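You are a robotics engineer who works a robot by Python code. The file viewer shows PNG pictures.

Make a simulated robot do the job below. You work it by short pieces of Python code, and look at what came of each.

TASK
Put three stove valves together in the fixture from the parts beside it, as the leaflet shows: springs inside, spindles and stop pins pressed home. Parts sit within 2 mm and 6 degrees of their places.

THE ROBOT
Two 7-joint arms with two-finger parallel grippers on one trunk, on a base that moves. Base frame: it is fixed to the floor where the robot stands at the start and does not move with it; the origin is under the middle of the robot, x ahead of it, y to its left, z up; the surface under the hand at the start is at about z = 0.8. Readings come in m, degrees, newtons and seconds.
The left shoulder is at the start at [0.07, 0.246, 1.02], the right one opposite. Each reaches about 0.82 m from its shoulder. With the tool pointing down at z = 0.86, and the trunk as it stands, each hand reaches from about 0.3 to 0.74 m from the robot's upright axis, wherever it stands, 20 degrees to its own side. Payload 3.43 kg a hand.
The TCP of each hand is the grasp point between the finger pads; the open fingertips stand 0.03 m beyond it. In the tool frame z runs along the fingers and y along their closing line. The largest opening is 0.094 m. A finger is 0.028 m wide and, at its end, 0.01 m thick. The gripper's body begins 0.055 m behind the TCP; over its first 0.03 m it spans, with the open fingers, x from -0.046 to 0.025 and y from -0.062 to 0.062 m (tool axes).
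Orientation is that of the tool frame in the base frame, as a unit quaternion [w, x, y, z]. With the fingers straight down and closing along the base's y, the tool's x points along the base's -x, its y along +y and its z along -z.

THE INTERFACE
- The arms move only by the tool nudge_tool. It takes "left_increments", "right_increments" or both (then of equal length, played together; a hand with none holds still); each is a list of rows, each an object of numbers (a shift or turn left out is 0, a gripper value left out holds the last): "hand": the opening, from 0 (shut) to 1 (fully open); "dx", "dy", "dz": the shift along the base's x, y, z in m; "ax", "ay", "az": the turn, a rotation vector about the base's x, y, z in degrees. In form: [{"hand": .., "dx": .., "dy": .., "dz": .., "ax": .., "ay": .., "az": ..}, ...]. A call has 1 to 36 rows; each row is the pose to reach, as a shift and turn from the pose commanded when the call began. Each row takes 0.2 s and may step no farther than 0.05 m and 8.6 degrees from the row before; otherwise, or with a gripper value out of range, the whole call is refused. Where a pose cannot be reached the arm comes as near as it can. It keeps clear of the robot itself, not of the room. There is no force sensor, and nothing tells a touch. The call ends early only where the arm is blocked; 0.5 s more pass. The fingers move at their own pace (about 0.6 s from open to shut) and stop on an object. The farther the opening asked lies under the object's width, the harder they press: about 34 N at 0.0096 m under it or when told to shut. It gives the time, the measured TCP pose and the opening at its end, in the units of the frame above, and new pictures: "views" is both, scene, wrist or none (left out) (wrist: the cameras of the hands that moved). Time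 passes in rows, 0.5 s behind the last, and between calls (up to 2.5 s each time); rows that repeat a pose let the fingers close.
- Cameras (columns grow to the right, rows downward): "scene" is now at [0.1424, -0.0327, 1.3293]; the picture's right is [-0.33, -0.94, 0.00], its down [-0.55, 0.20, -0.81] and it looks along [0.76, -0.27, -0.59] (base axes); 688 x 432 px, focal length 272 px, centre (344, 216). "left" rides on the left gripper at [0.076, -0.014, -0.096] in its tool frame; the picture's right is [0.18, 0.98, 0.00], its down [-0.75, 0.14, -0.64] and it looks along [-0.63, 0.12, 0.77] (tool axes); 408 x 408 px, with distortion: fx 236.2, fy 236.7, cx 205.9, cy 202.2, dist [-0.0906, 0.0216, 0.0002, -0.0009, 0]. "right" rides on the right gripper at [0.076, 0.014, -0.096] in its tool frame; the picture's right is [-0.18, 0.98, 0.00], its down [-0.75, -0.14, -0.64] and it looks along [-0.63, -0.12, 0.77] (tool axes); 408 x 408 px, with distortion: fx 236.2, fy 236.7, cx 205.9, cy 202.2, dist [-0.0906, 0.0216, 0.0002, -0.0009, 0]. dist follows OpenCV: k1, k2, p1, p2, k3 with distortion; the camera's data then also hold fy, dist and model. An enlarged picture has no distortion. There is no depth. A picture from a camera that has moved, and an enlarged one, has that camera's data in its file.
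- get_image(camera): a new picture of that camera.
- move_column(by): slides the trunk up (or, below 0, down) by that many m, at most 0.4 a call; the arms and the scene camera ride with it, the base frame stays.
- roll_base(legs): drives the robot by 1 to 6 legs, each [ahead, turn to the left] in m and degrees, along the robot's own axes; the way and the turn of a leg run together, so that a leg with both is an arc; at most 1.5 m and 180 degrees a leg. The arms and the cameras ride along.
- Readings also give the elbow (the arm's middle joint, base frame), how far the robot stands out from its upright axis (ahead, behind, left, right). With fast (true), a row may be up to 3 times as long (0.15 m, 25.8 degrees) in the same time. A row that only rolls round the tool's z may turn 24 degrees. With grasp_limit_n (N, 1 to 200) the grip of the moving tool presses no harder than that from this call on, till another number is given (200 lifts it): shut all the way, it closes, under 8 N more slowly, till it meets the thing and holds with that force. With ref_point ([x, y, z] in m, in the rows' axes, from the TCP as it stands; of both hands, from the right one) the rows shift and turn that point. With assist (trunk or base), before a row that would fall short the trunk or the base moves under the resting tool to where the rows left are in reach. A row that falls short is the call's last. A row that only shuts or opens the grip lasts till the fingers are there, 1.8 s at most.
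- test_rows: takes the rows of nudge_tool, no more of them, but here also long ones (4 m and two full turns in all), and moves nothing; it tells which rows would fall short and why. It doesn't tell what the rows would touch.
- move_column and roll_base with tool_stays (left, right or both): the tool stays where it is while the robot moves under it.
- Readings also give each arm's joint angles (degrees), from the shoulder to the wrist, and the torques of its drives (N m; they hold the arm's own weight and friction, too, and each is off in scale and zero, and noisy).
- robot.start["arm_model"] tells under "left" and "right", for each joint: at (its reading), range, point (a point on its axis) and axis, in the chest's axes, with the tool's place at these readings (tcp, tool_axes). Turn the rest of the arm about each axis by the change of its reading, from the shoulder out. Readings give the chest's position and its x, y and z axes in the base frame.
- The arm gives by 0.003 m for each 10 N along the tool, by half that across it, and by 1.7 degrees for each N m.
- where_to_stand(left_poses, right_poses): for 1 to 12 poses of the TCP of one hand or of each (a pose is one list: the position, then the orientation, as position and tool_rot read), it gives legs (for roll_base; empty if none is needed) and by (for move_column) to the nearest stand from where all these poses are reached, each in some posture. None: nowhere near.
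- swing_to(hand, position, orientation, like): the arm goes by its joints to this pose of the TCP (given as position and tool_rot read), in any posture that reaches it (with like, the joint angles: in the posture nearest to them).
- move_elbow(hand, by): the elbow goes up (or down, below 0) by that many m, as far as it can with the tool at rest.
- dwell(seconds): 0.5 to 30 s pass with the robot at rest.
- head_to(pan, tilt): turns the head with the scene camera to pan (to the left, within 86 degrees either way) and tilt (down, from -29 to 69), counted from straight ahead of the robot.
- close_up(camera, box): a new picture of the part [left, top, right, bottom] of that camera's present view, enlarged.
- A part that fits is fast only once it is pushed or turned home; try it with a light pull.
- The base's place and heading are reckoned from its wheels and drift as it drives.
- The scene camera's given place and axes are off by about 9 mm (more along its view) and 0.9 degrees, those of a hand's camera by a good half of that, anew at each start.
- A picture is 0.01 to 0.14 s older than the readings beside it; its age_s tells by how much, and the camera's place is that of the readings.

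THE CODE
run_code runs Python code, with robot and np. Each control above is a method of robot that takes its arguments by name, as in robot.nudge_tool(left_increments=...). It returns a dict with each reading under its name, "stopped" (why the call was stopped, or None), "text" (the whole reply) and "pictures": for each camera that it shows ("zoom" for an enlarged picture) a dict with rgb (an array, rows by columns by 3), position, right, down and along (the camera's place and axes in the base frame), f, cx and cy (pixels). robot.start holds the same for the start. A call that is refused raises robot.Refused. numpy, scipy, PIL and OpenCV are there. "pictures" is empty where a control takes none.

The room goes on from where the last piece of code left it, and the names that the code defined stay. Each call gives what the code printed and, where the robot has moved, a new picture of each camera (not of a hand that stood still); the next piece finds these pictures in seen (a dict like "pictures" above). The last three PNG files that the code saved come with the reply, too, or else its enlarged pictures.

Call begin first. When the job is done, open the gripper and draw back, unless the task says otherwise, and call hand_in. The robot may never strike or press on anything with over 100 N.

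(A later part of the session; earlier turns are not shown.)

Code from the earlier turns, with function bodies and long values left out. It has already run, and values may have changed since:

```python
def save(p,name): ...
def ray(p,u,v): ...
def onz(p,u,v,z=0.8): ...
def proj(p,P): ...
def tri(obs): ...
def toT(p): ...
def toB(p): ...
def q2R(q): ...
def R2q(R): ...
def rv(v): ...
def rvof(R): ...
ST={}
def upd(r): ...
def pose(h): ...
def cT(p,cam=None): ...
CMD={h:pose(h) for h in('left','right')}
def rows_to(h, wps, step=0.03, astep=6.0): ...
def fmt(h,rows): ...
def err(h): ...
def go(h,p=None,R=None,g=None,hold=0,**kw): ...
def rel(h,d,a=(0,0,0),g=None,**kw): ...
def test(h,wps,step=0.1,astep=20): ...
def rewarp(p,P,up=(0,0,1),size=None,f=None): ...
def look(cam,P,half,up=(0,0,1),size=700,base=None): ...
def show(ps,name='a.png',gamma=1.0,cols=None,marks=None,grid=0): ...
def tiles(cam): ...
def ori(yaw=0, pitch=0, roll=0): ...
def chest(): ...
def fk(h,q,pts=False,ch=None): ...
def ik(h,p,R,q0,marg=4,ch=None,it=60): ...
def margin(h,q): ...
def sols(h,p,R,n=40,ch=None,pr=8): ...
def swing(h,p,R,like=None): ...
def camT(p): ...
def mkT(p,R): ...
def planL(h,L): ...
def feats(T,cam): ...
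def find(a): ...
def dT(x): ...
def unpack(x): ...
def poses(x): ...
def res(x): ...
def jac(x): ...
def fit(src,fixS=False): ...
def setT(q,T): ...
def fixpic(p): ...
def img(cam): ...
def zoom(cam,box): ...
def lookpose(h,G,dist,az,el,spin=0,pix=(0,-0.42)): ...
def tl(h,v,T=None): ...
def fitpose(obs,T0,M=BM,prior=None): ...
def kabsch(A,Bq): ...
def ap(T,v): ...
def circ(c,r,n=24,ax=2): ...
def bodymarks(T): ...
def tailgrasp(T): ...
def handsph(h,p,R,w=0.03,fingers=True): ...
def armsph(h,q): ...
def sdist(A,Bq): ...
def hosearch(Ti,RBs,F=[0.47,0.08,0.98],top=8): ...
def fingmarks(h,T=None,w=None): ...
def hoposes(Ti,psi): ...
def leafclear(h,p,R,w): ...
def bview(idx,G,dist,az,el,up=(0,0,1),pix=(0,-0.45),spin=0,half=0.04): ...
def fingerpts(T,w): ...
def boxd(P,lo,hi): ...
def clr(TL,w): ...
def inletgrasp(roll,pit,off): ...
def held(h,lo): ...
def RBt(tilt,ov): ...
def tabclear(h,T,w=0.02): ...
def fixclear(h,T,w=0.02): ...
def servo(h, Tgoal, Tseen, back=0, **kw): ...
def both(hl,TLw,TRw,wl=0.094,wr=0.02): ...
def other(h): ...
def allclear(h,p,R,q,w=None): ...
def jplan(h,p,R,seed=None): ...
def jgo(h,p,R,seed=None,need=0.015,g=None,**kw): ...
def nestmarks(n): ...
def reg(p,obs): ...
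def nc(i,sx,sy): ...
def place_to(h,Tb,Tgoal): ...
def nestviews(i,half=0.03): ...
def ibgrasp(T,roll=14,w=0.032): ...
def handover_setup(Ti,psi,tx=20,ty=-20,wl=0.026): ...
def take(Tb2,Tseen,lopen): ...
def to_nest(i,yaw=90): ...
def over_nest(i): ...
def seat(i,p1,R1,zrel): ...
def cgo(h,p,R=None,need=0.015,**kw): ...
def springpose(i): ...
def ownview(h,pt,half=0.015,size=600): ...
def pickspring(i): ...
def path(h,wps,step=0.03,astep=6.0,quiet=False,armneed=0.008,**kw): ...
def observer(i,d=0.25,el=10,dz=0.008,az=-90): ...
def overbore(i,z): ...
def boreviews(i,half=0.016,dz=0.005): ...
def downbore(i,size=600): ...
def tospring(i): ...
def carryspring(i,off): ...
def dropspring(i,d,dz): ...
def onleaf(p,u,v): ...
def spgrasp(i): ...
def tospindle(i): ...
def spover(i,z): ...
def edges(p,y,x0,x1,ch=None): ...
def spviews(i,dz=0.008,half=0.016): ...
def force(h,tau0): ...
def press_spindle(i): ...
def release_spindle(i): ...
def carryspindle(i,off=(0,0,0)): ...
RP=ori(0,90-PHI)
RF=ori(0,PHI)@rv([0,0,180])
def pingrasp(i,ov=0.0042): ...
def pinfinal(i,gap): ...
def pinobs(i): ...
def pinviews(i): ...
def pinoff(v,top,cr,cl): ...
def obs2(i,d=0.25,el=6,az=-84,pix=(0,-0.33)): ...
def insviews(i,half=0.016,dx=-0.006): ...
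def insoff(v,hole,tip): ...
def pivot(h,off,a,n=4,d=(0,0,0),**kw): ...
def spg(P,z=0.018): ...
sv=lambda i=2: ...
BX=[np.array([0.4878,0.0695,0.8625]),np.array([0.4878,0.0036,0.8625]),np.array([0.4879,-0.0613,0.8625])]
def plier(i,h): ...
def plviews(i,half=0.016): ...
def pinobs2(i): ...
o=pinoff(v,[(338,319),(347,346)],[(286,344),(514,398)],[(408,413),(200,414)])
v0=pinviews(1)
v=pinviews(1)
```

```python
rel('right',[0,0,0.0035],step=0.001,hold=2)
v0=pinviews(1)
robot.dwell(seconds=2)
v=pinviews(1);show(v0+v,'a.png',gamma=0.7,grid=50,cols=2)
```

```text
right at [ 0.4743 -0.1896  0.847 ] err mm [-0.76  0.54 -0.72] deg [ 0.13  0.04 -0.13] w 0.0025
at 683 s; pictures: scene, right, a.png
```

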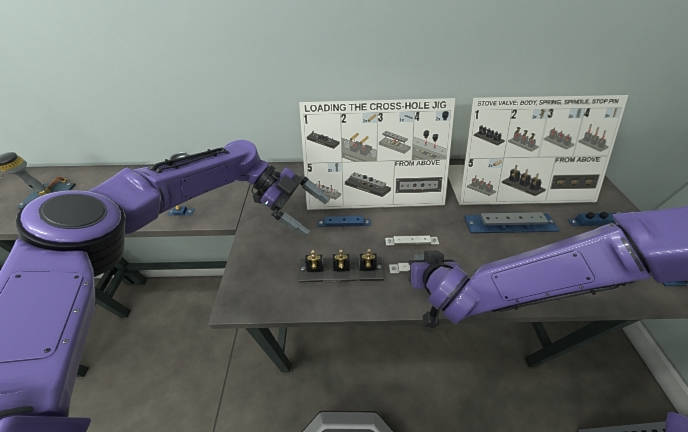

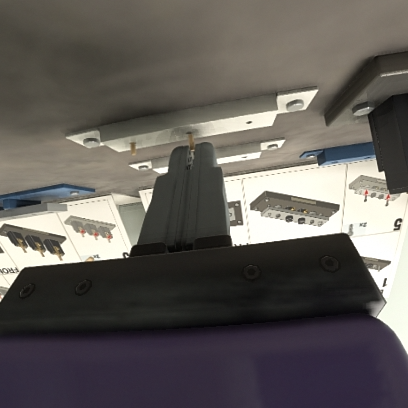

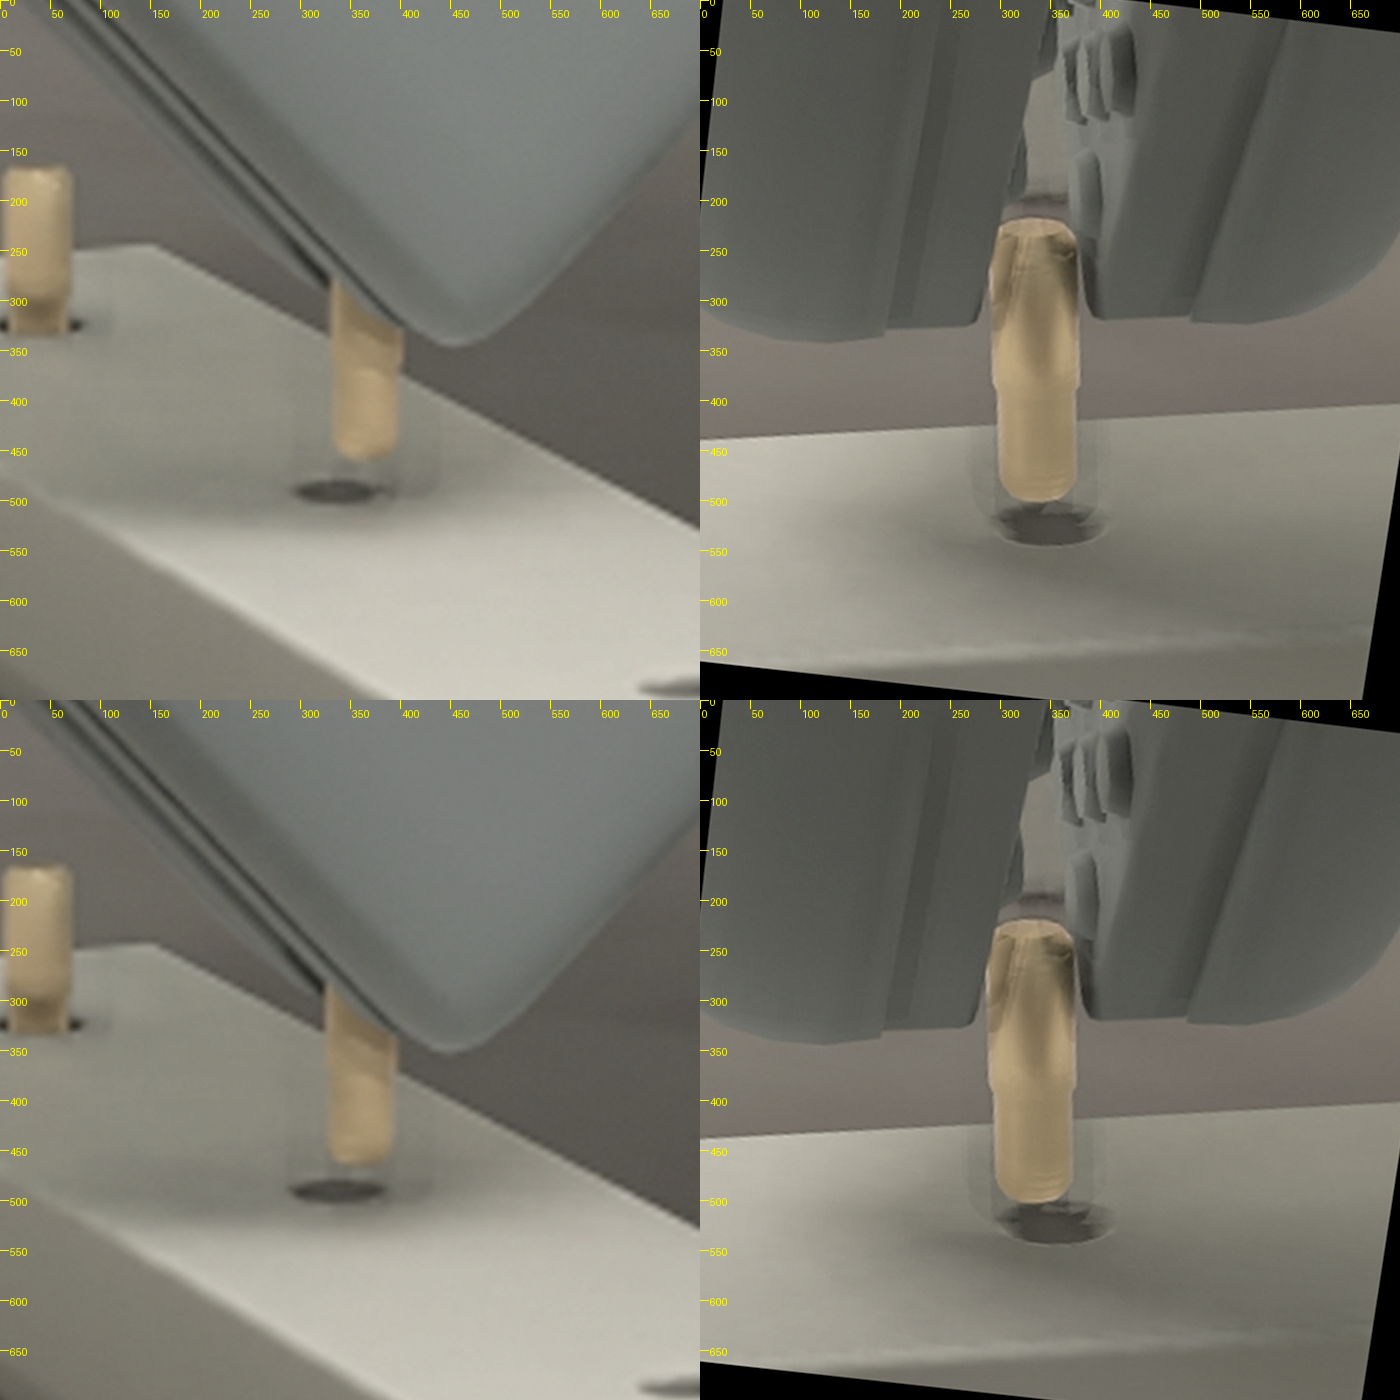

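```python
RF3=rv([0,3,0])@RF
TOFF=rv([0,3,0])@np.array([0.0343,-0.0003,-0.0125])
def pinready(i,gap): return BX[i]+[-0.00375-gap,0,0.0022]-TOFF
def carrypin(i):
    rel('right',[0,0,0.012],step=0.004)
    go('right',np.array([0.46,-0.15,0.915]),RP,step=0.012,hold=1)
    jgo('right',np.array([0.46,-0.14,0.91]),RF,seed=[119,37,44,134,-120,-74,-47])
    held('right',0.0015)
    po,Ro=obs2(i)
    rel('left',[0,0,0.05])
    jgo('left',po+[0,0.01,0.05],Ro,seed=[120,60,60,105,-10,-60,-55])
    cgo('left',po,Ro)
    p=pinready(i,0.016)
    path('right',[(np.array([p[0]+0.004,-0.10,0.905]),RF3,None),(p+[0,-0.015,0.022],RF3,None),(p,RF3,None,2)],step=0.012)
    print(ST['right_joint angles'],ST['right_width'])
carrypin(1)
v=insviews(1,0.016,-0.009);show(v,'a.png',gamma=0.7,grid=50)
```

```text
right at [ 0.4746 -0.1901  0.8593] err mm [-0.45  0.02 -0.42] deg [ 0.13  0.04 -0.13] w 0.0025
right at [ 0.4604 -0.1495  0.9159] err mm [0.36 0.52 0.9 ] deg [ 0.13  0.04 -0.13] w 0.0025
plan [ 119.   37.   45.  133. -120.  -74.  -46.] clear arm,table,fix,leaf,rack [0.189 0.079 0.042 0.226 0.164]
right at [ 0.4596 -0.14    0.9102] err mm [-0.37  0.02  0.2 ] deg [ 0.22 -0.21 -0.17] w 0.0025
left at [0.5923 0.0814 0.9671] err mm [ 1.76 -0.99 -0.19] deg [-0.24 -0.14  0.12] w 0.0941
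plan [106.  70.  59. 114. -14. -45. -80.] clear arm,table,fix,leaf,rack [0.173 0.099 0.04  0.125 0.094]
left at [0.4719 0.134  0.9705] err mm [ 0.98 -1.02  0.02] deg [ 0.1  -0.01 -0.1 ] w 0.0941
clear [0.169 0.055 0.027 0.191 0.128]
left at [0.4706 0.1241 0.921 ] err mm [-0.31 -0.92  0.52] deg [-0.1  -0.09 -0.14] w 0.0941
right at [0.4344 0.0028 0.8796] err mm [-0.08 -1.11  0.62] deg [-0.05  0.22 -0.07] w 0.0025
[130.9, -11.3, 43.5, 118.1, -101.3, -56.9, -26.9] 0.0025
at 702 s; pictures: scene, right, left, a.png
```

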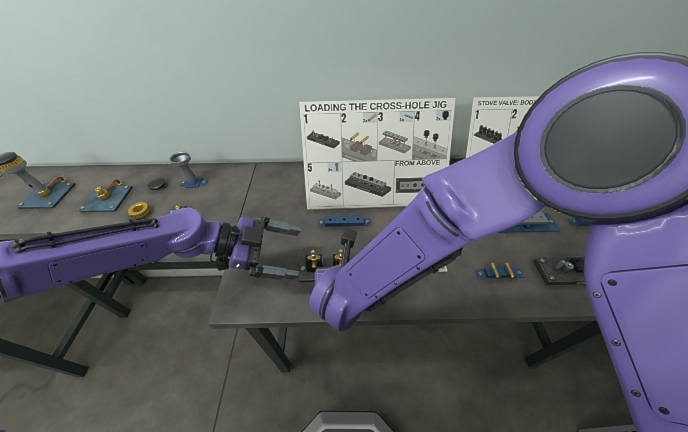

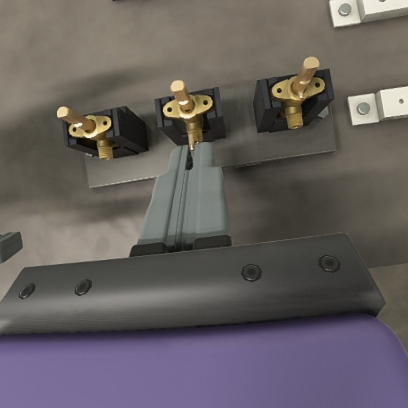

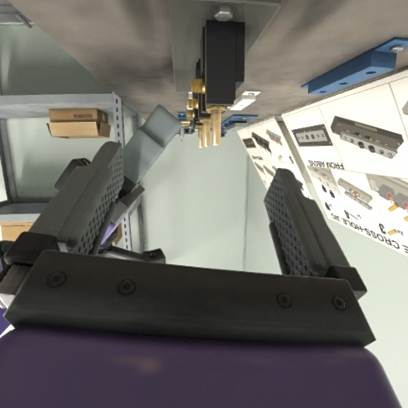

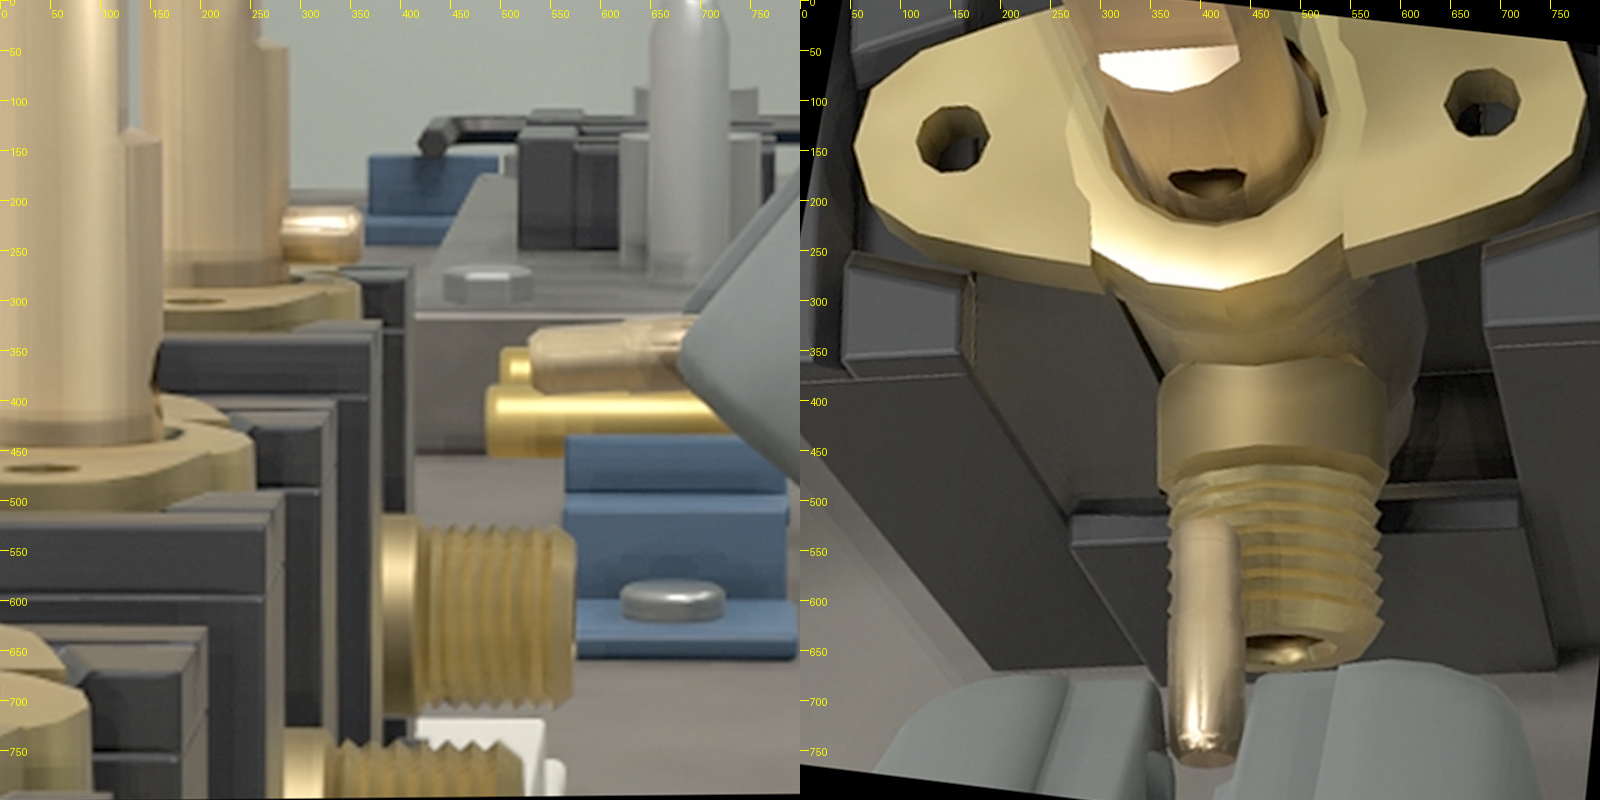

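```python
d=insoff(v,[(158,378),(408,183)],[(530,360),(409,527)])
rel('right',d-[0.004,0,0],step=0.003,hold=2)
v=insviews(1,0.008,-0.003);show(v,'a.png',gamma=0.7,grid=50)
```

```text
hole [0.4845 0.0032 0.8651] [0.34, 0.34] tip [0.4696 0.003  0.866 ] [0.3, 0.3] hole-tip mm [14.9   0.17 -0.84]
right at [0.4467 0.0033 0.8779] err mm [ 1.33 -0.78 -0.24] deg [-0.05  0.22 -0.07] w 0.0025
at 703 s; pictures: scene, right, a.png
```

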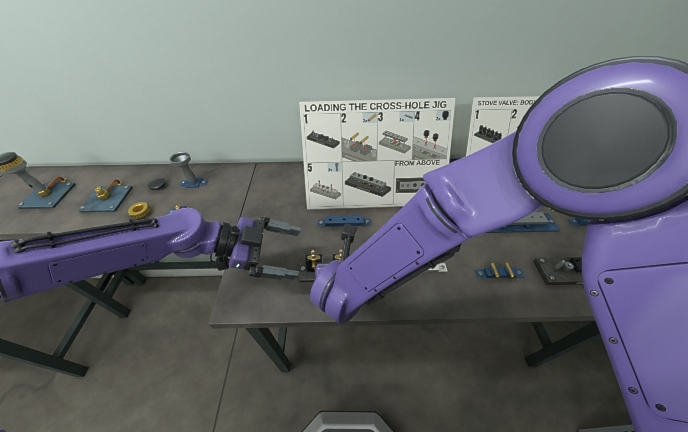

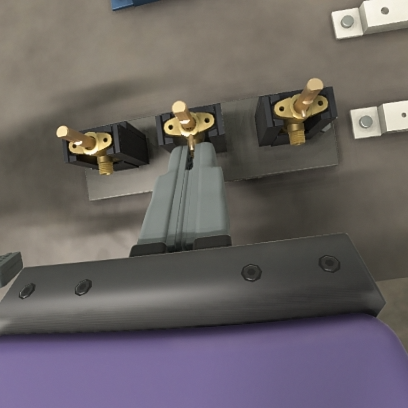

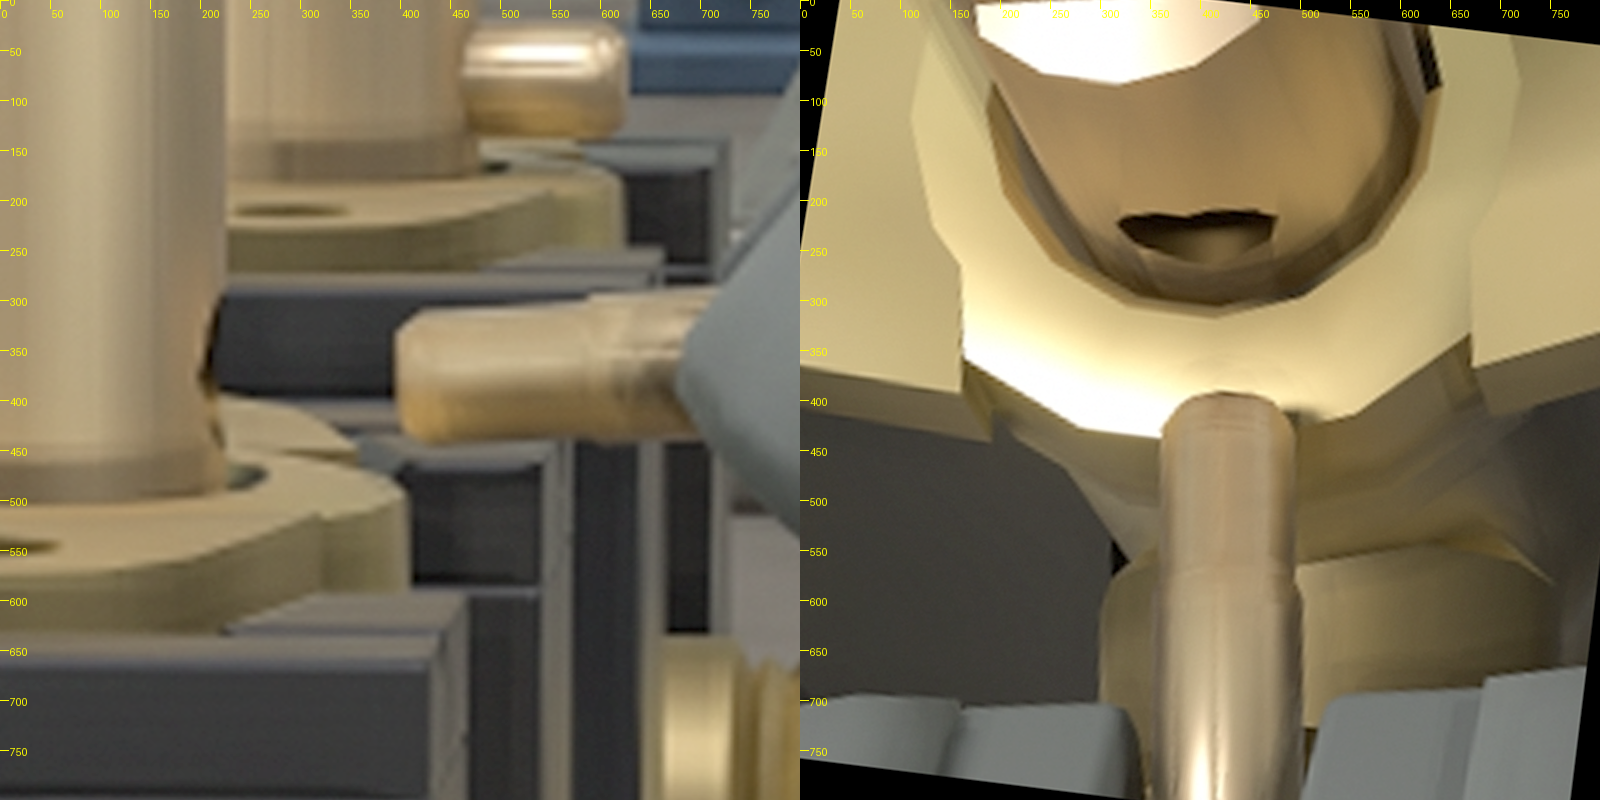

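```python
d=insoff(v,[(214,372),(398,230)],[(398,378),(428,410)])
tau0=np.array(ST['right_joint torques'])
rel('right',d-[0.0012,0,0],step=0.001,hold=2)
v=insviews(1,0.008,-0.003);show(v,'a.png',gamma=0.7,grid=50)
```

```text
hole [0.4847 0.0036 0.865 ] [0.16, 0.16] tip [0.481  0.003  0.8648] [0.21, 0.21] hole-tip mm [3.7  0.58 0.16]
right at [0.4488 0.0048 0.8772] err mm [ 0.94  0.17 -1.1 ] deg [-0.05  0.22 -0.07] w 0.0025
at 704 s; pictures: scene, a.png
```

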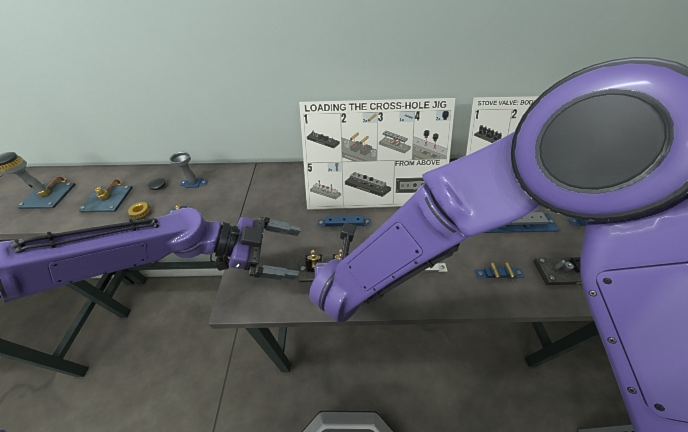

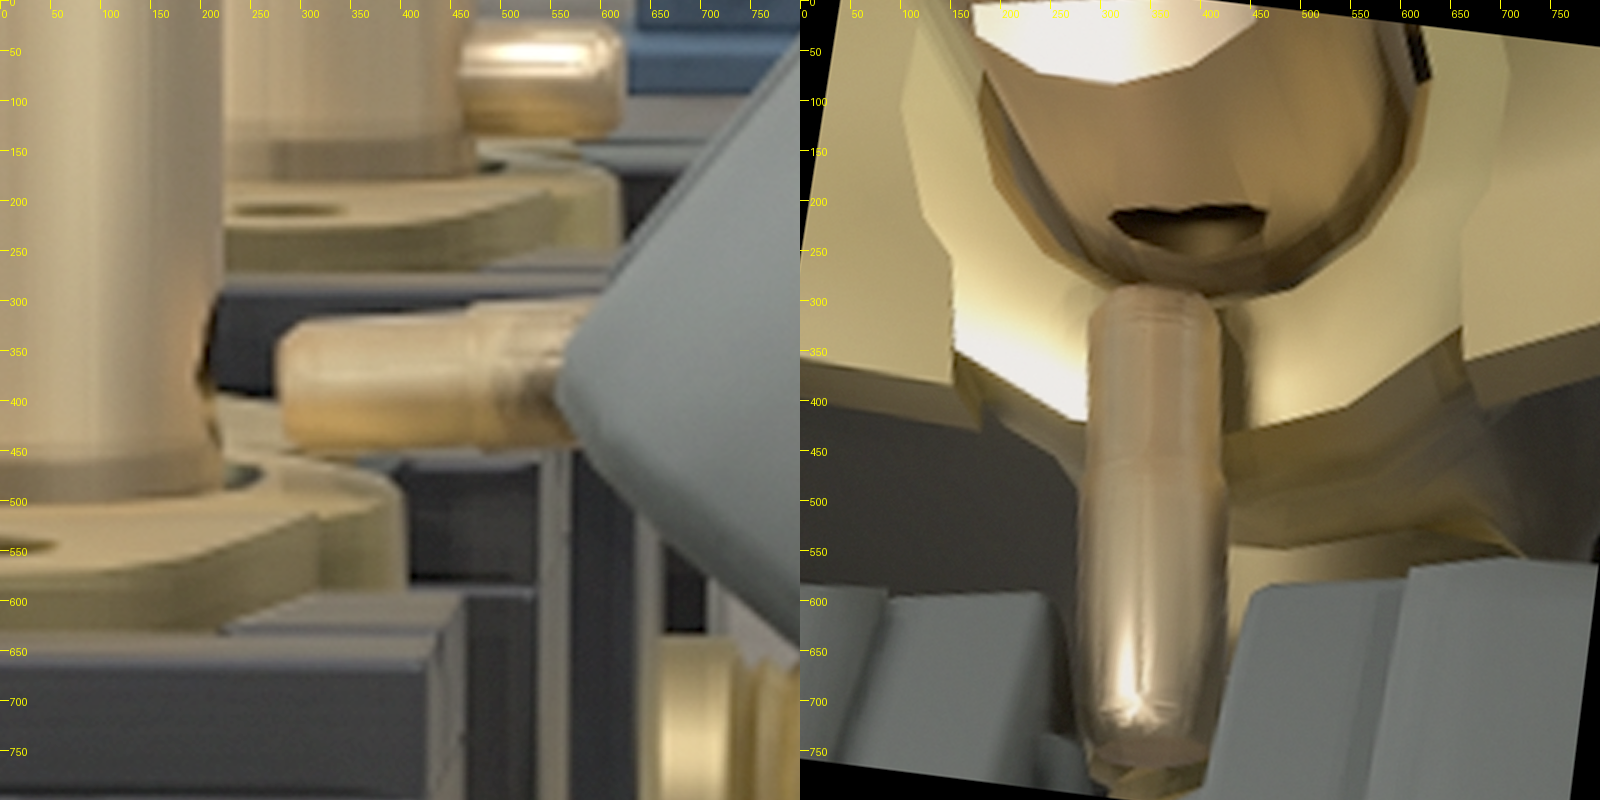

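```python
rel('right',[0.0006,-0.00055,0.0002],step=0.001,hold=2)
v=insviews(1,0.008,-0.003);show(v,'a.png',gamma=0.7,grid=50)
```

```text
right at [0.4496 0.0045 0.8785] err mm [ 1.1   0.45 -0.  ] deg [-0.05  0.22 -0.07] w 0.0025
at 705 s; pictures: scene, a.png
```

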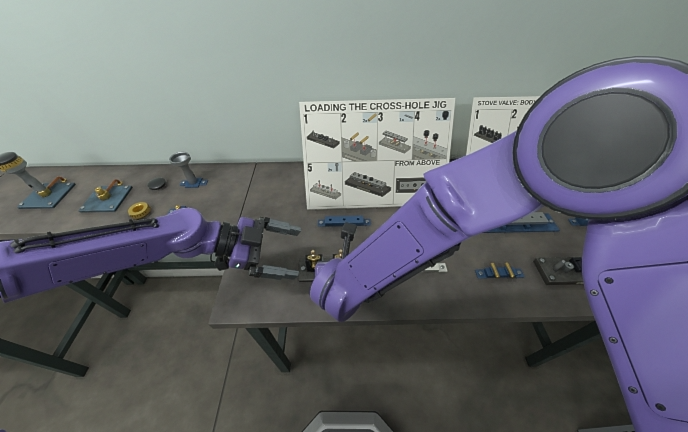

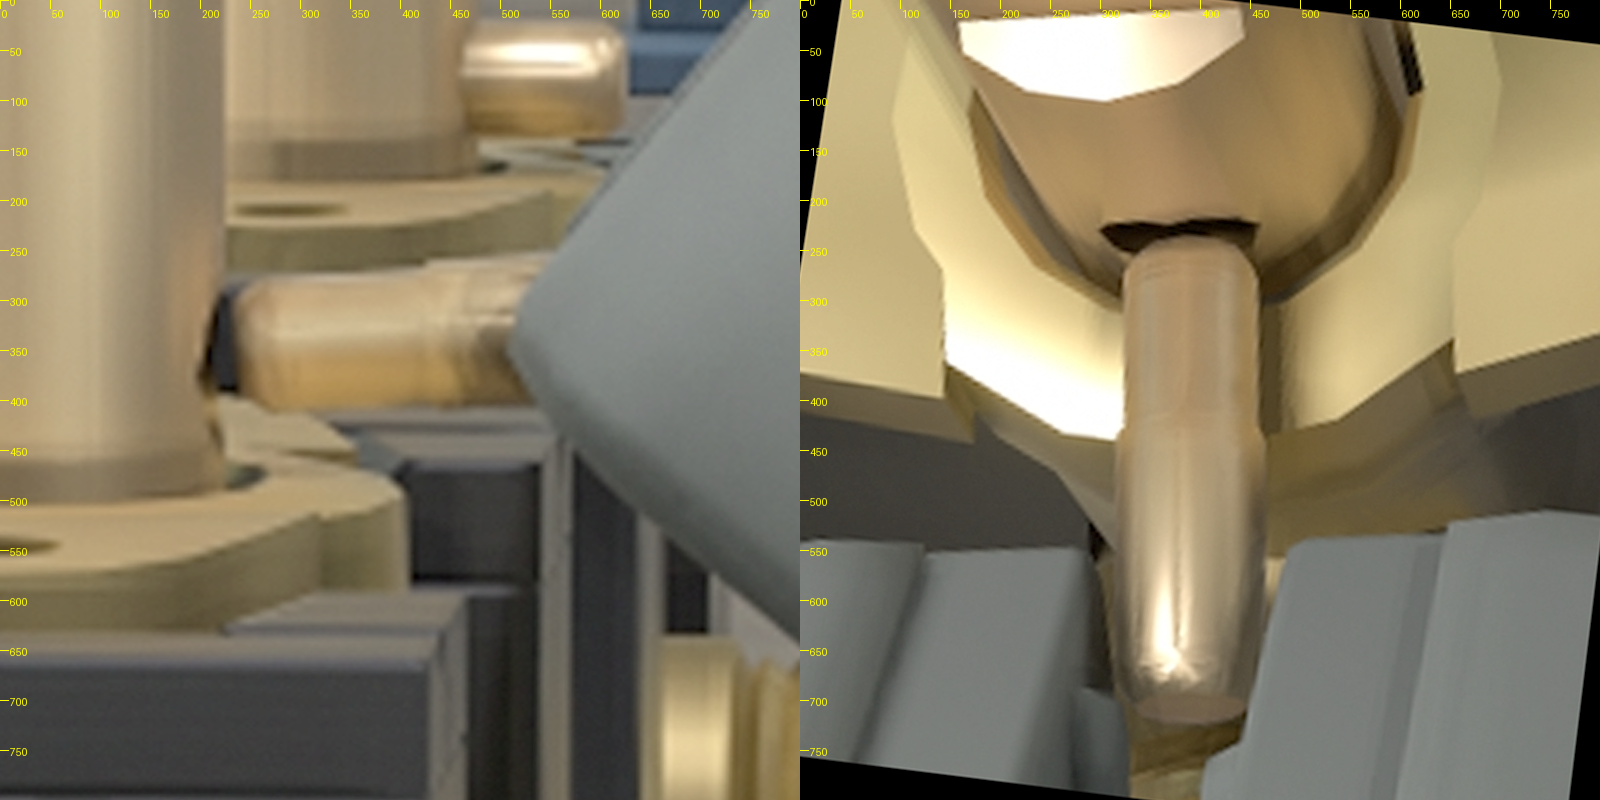

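```python
p0,R0=CMD['right']
path('right',[(p0+[0,0.0001,-0.00035],R0,None,2),(p0+[0.0012,0.0001,-0.00035],R0,None,2)],step=0.0005)
print(force('right',tau0).round(1))
v=insviews(1,0.008,-0.003);show(v,'a.png',gamma=0.7,grid=50)
```

```text
right at [0.4499 0.0032 0.879 ] err mm [ 0.22 -0.96  0.85] deg [-0.05  0.22 -0.07] w 0.0025
[-0.7 -1.2  1.9]
at 707 s; pictures: scene, a.png
```

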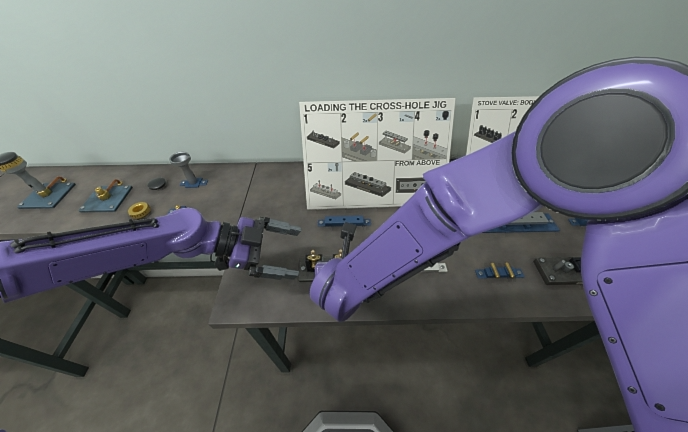

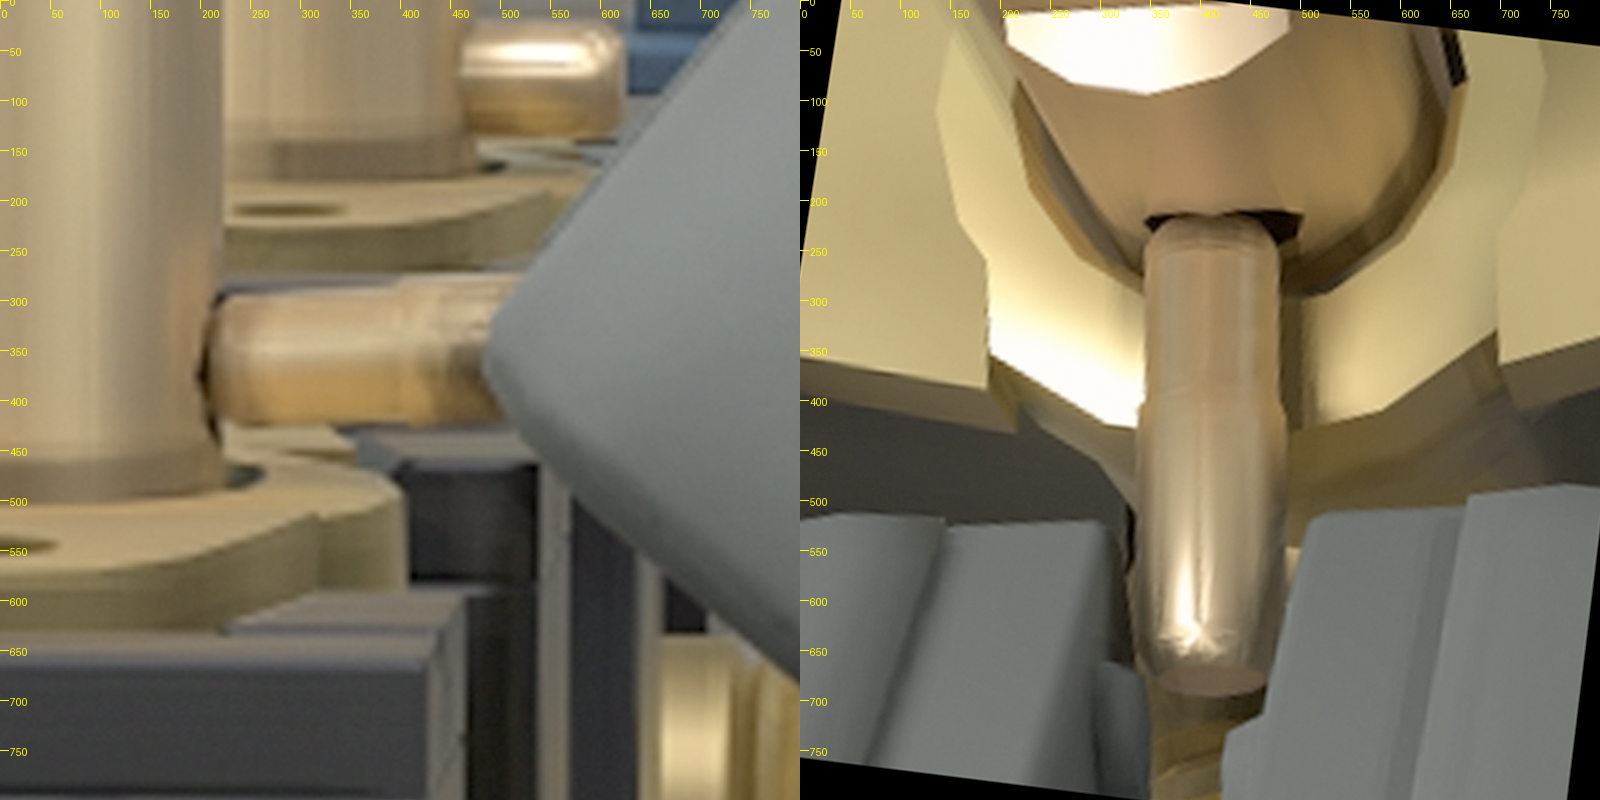

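```python
p0,R0=CMD['right']
path('right',[(p0+[0,-0.0001,-0.0002],R0,None,1),(p0+[0.0015,-0.0001,-0.0002],R0,None,2)],step=0.0005)
print(force('right',tau0).round(1))
v=insviews(1,0.008,-0.003);show(v,'a.png',gamma=0.7,grid=50)
```

```text
right at [0.4516 0.0037 0.8784] err mm [ 0.46 -0.43  0.45] deg [-0.05  0.22 -0.07] w 0.0025
[ 0.3 -0.4  0.3]
at 708 s; pictures: scene, a.png
```

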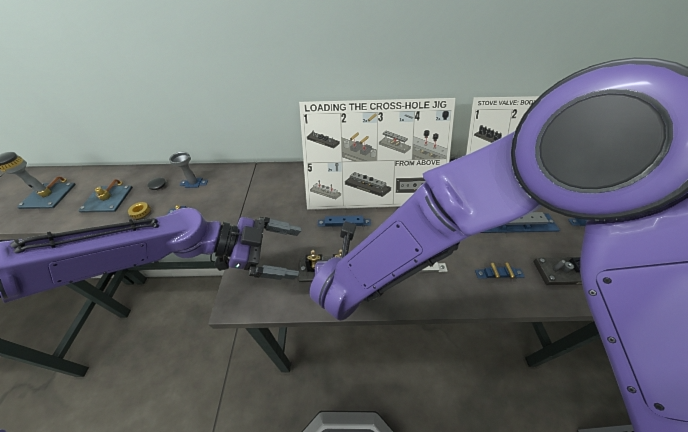

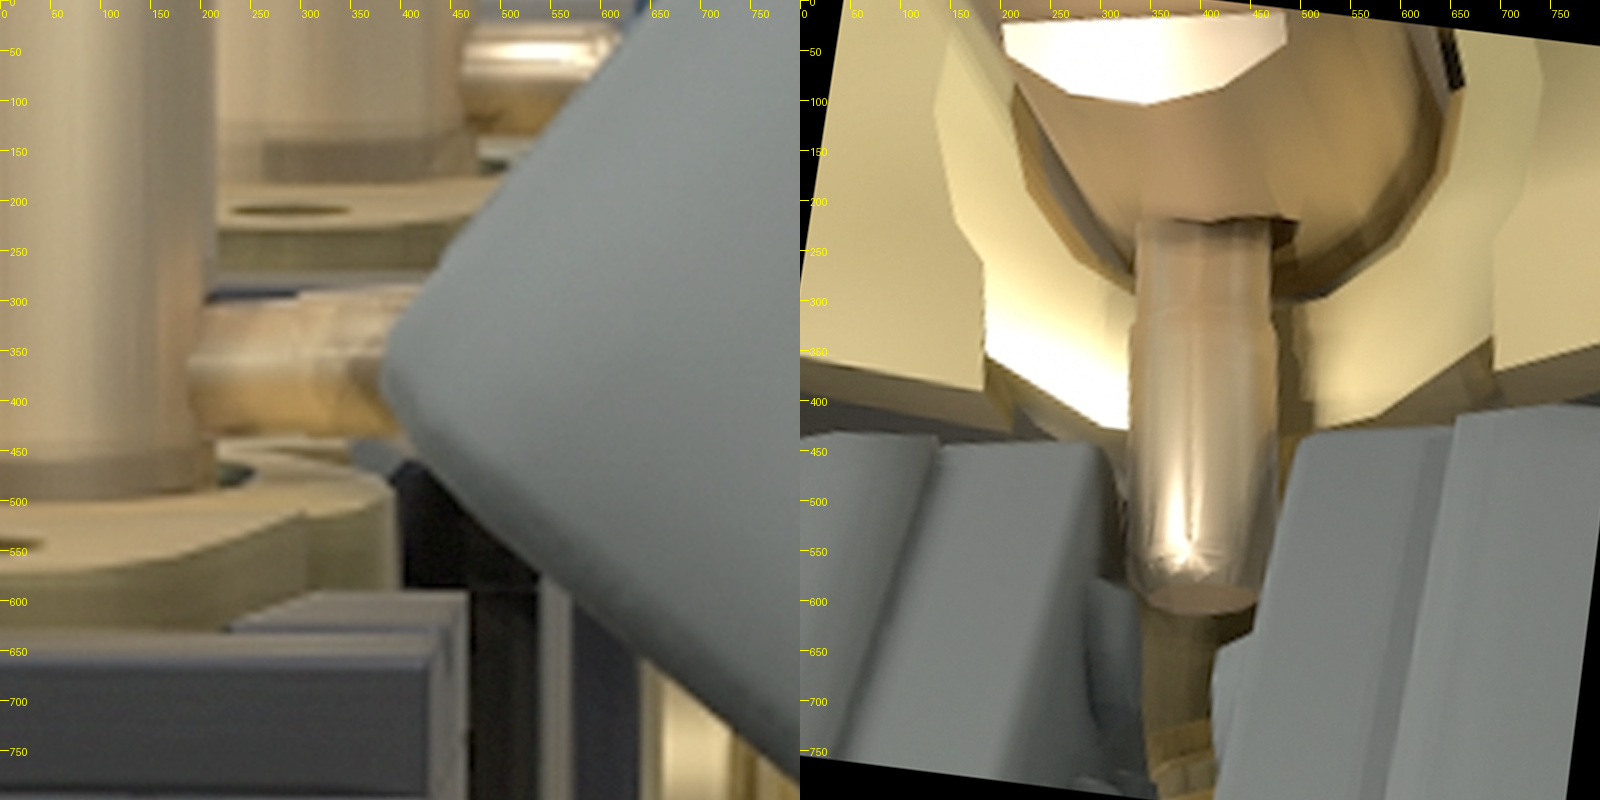

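```python
p0,R0=CMD['right']
path('right',[(p0+[0.0003,-0.0003,0],R0,None,1),(p0+[0.002,-0.0003,0.0],R0,None,2)],step=0.0005)
print(force('right',tau0).round(1))
v=insviews(1,0.008,-0.003);show(v,'a.png',gamma=0.7,grid=50)
```

```text
right at [0.4532 0.0041 0.8788] err mm [0.06 0.31 0.85] deg [-0.05  0.22 -0.07] w 0.0025
[-0.7  0.3 -1.2]
at 710 s; pictures: scene, a.png
```

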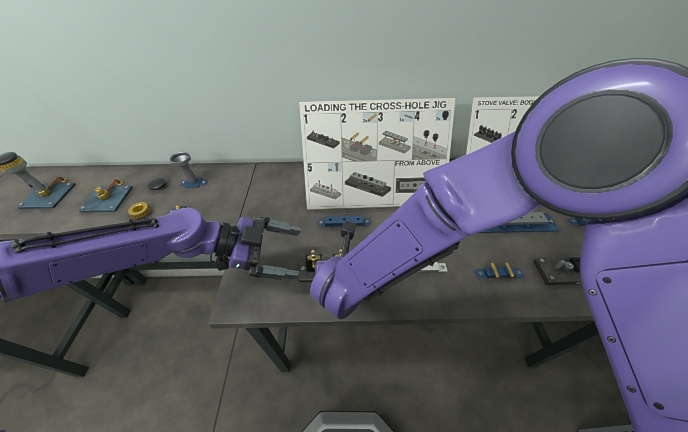

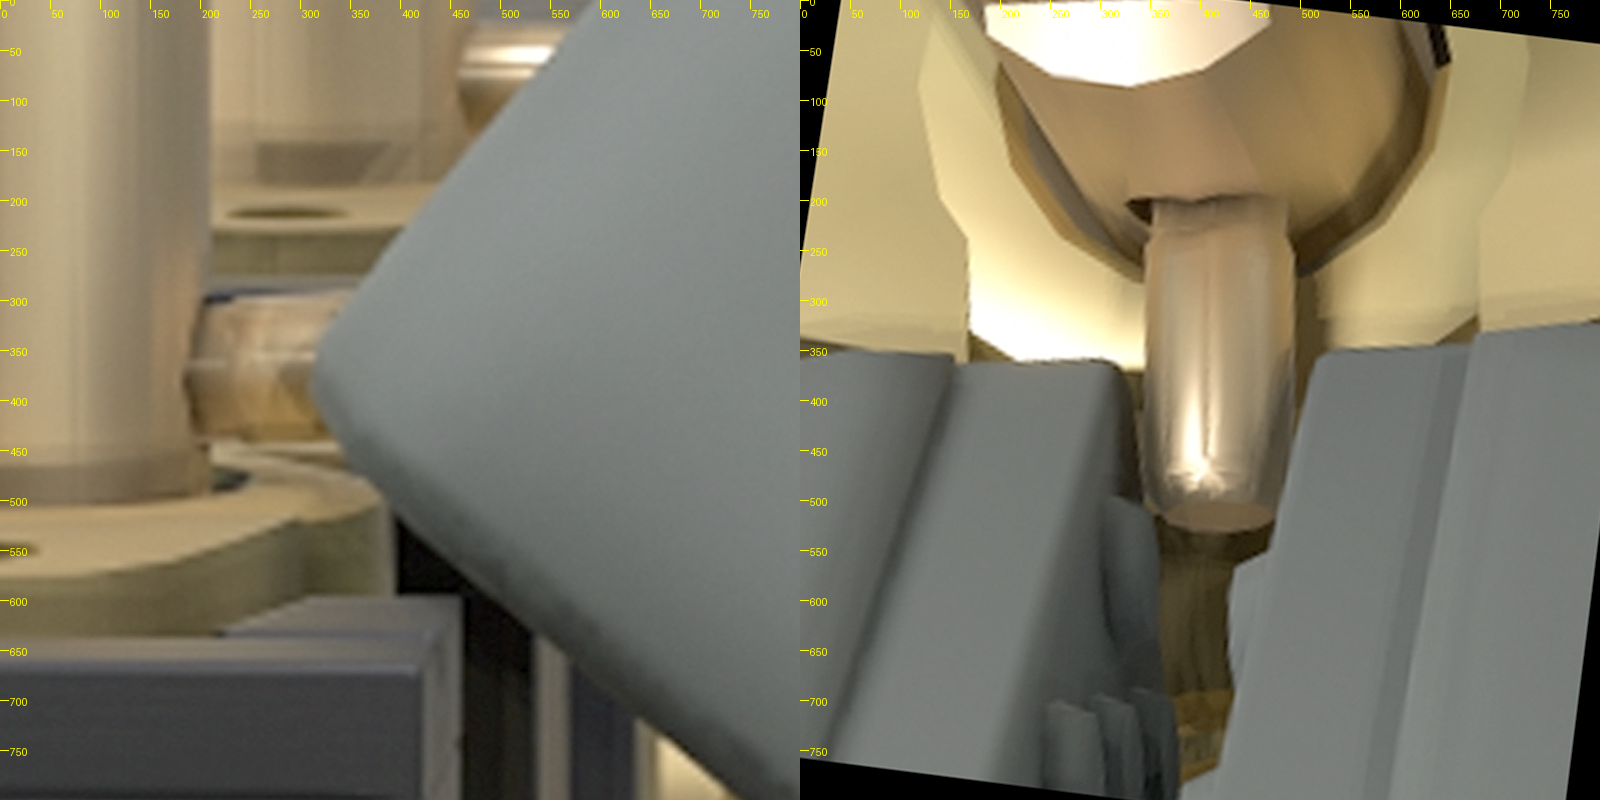

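```python
pivot('right',TOFF-[0.003,0,0],[0,2,0],n=3,d=[0.0009,0.00015,0.0001])
print(force('right',tau0).round(1))
v=insviews(1,0.008,-0.003);show(v,'a.png',gamma=0.7,grid=50)
```

```text
right at [0.4538 0.004  0.88  ] err mm [-0.73  0.04  0.89] deg [-0.12 -0.11 -0.12] w 0.0025
[-0.3  0.2 -2. ]
at 711 s; pictures: scene, a.png
```

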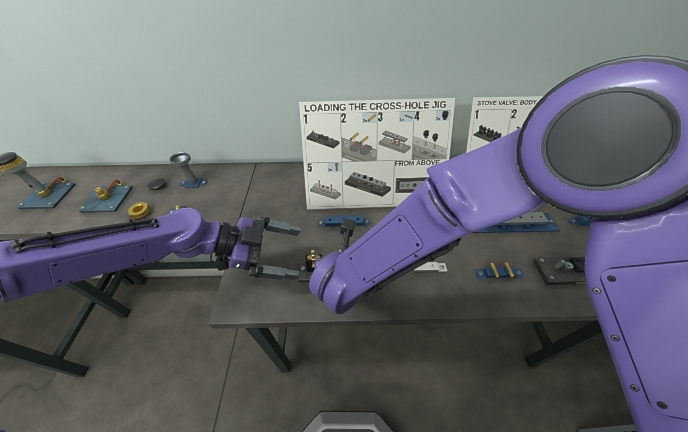

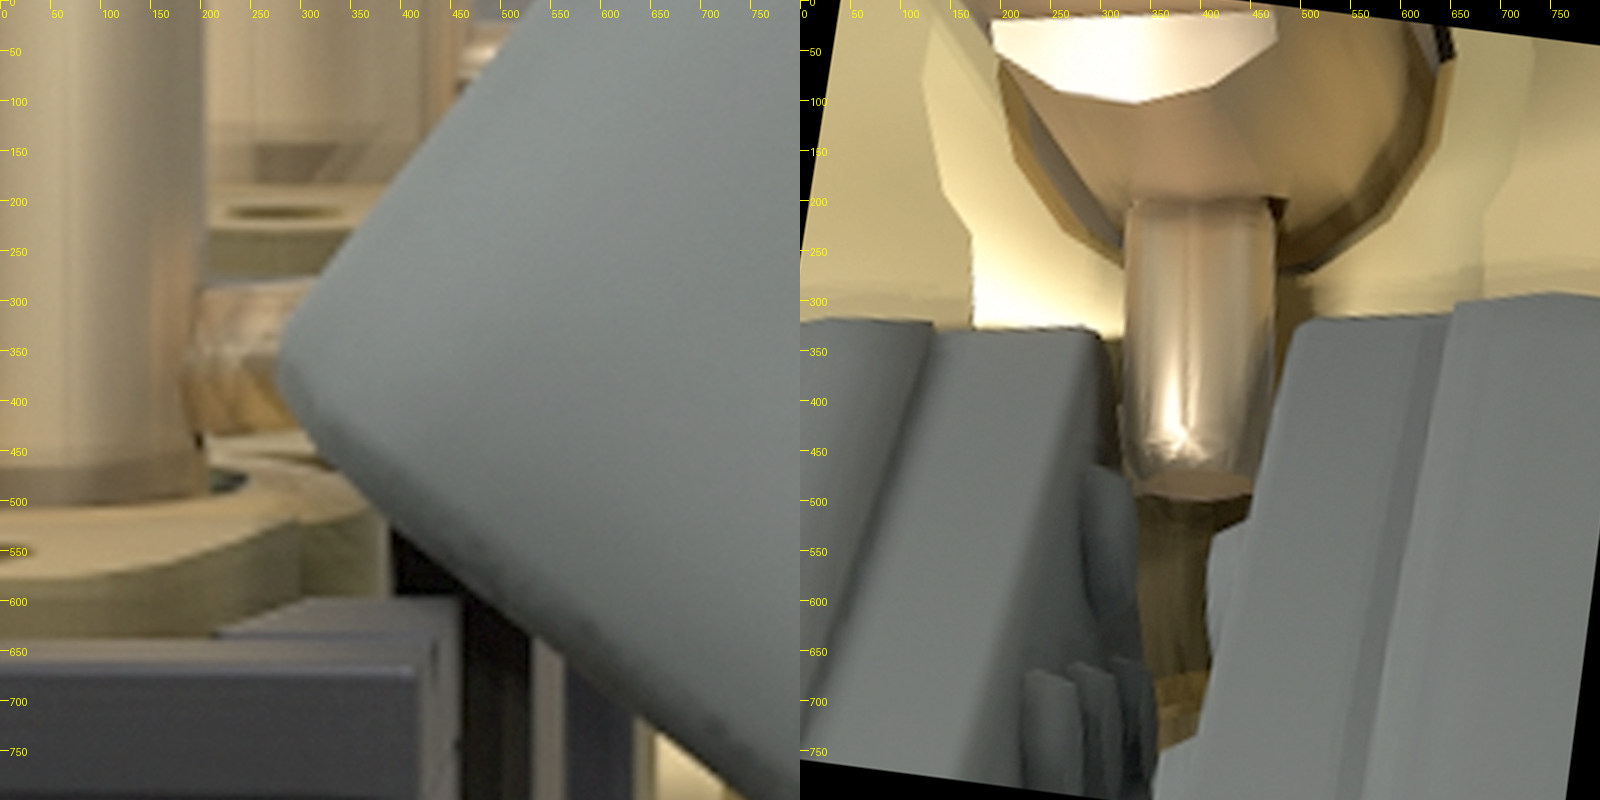

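```python
rel('right',[-0.0005,-0.00015,0.0002],step=0.0005,hold=1)
go('right',g=0.05,hold=4)
v0=insviews(1,0.008,-0.003)
rel('right',[-0.003,0,0.0],step=0.001,hold=1)
v=insviews(1,0.008,-0.003);show(v0+v,'a.png',gamma=0.7,grid=50,cols=2)
```

```text
right at [0.454  0.004  0.8801] err mm [-0.09  0.18  0.79] deg [-0.1   0.05  0.05] w 0.0025
right at [0.4528 0.0041 0.8799] err mm [-1.22  0.27  0.59] deg [-0.12 -0.11 -0.12] w 0.0055
right at [0.452  0.0032 0.8791] err mm [ 0.93 -0.58 -0.21] deg [-0.12 -0.11 -0.12] w 0.0055
at 714 s; pictures: scene, right, a.png
```

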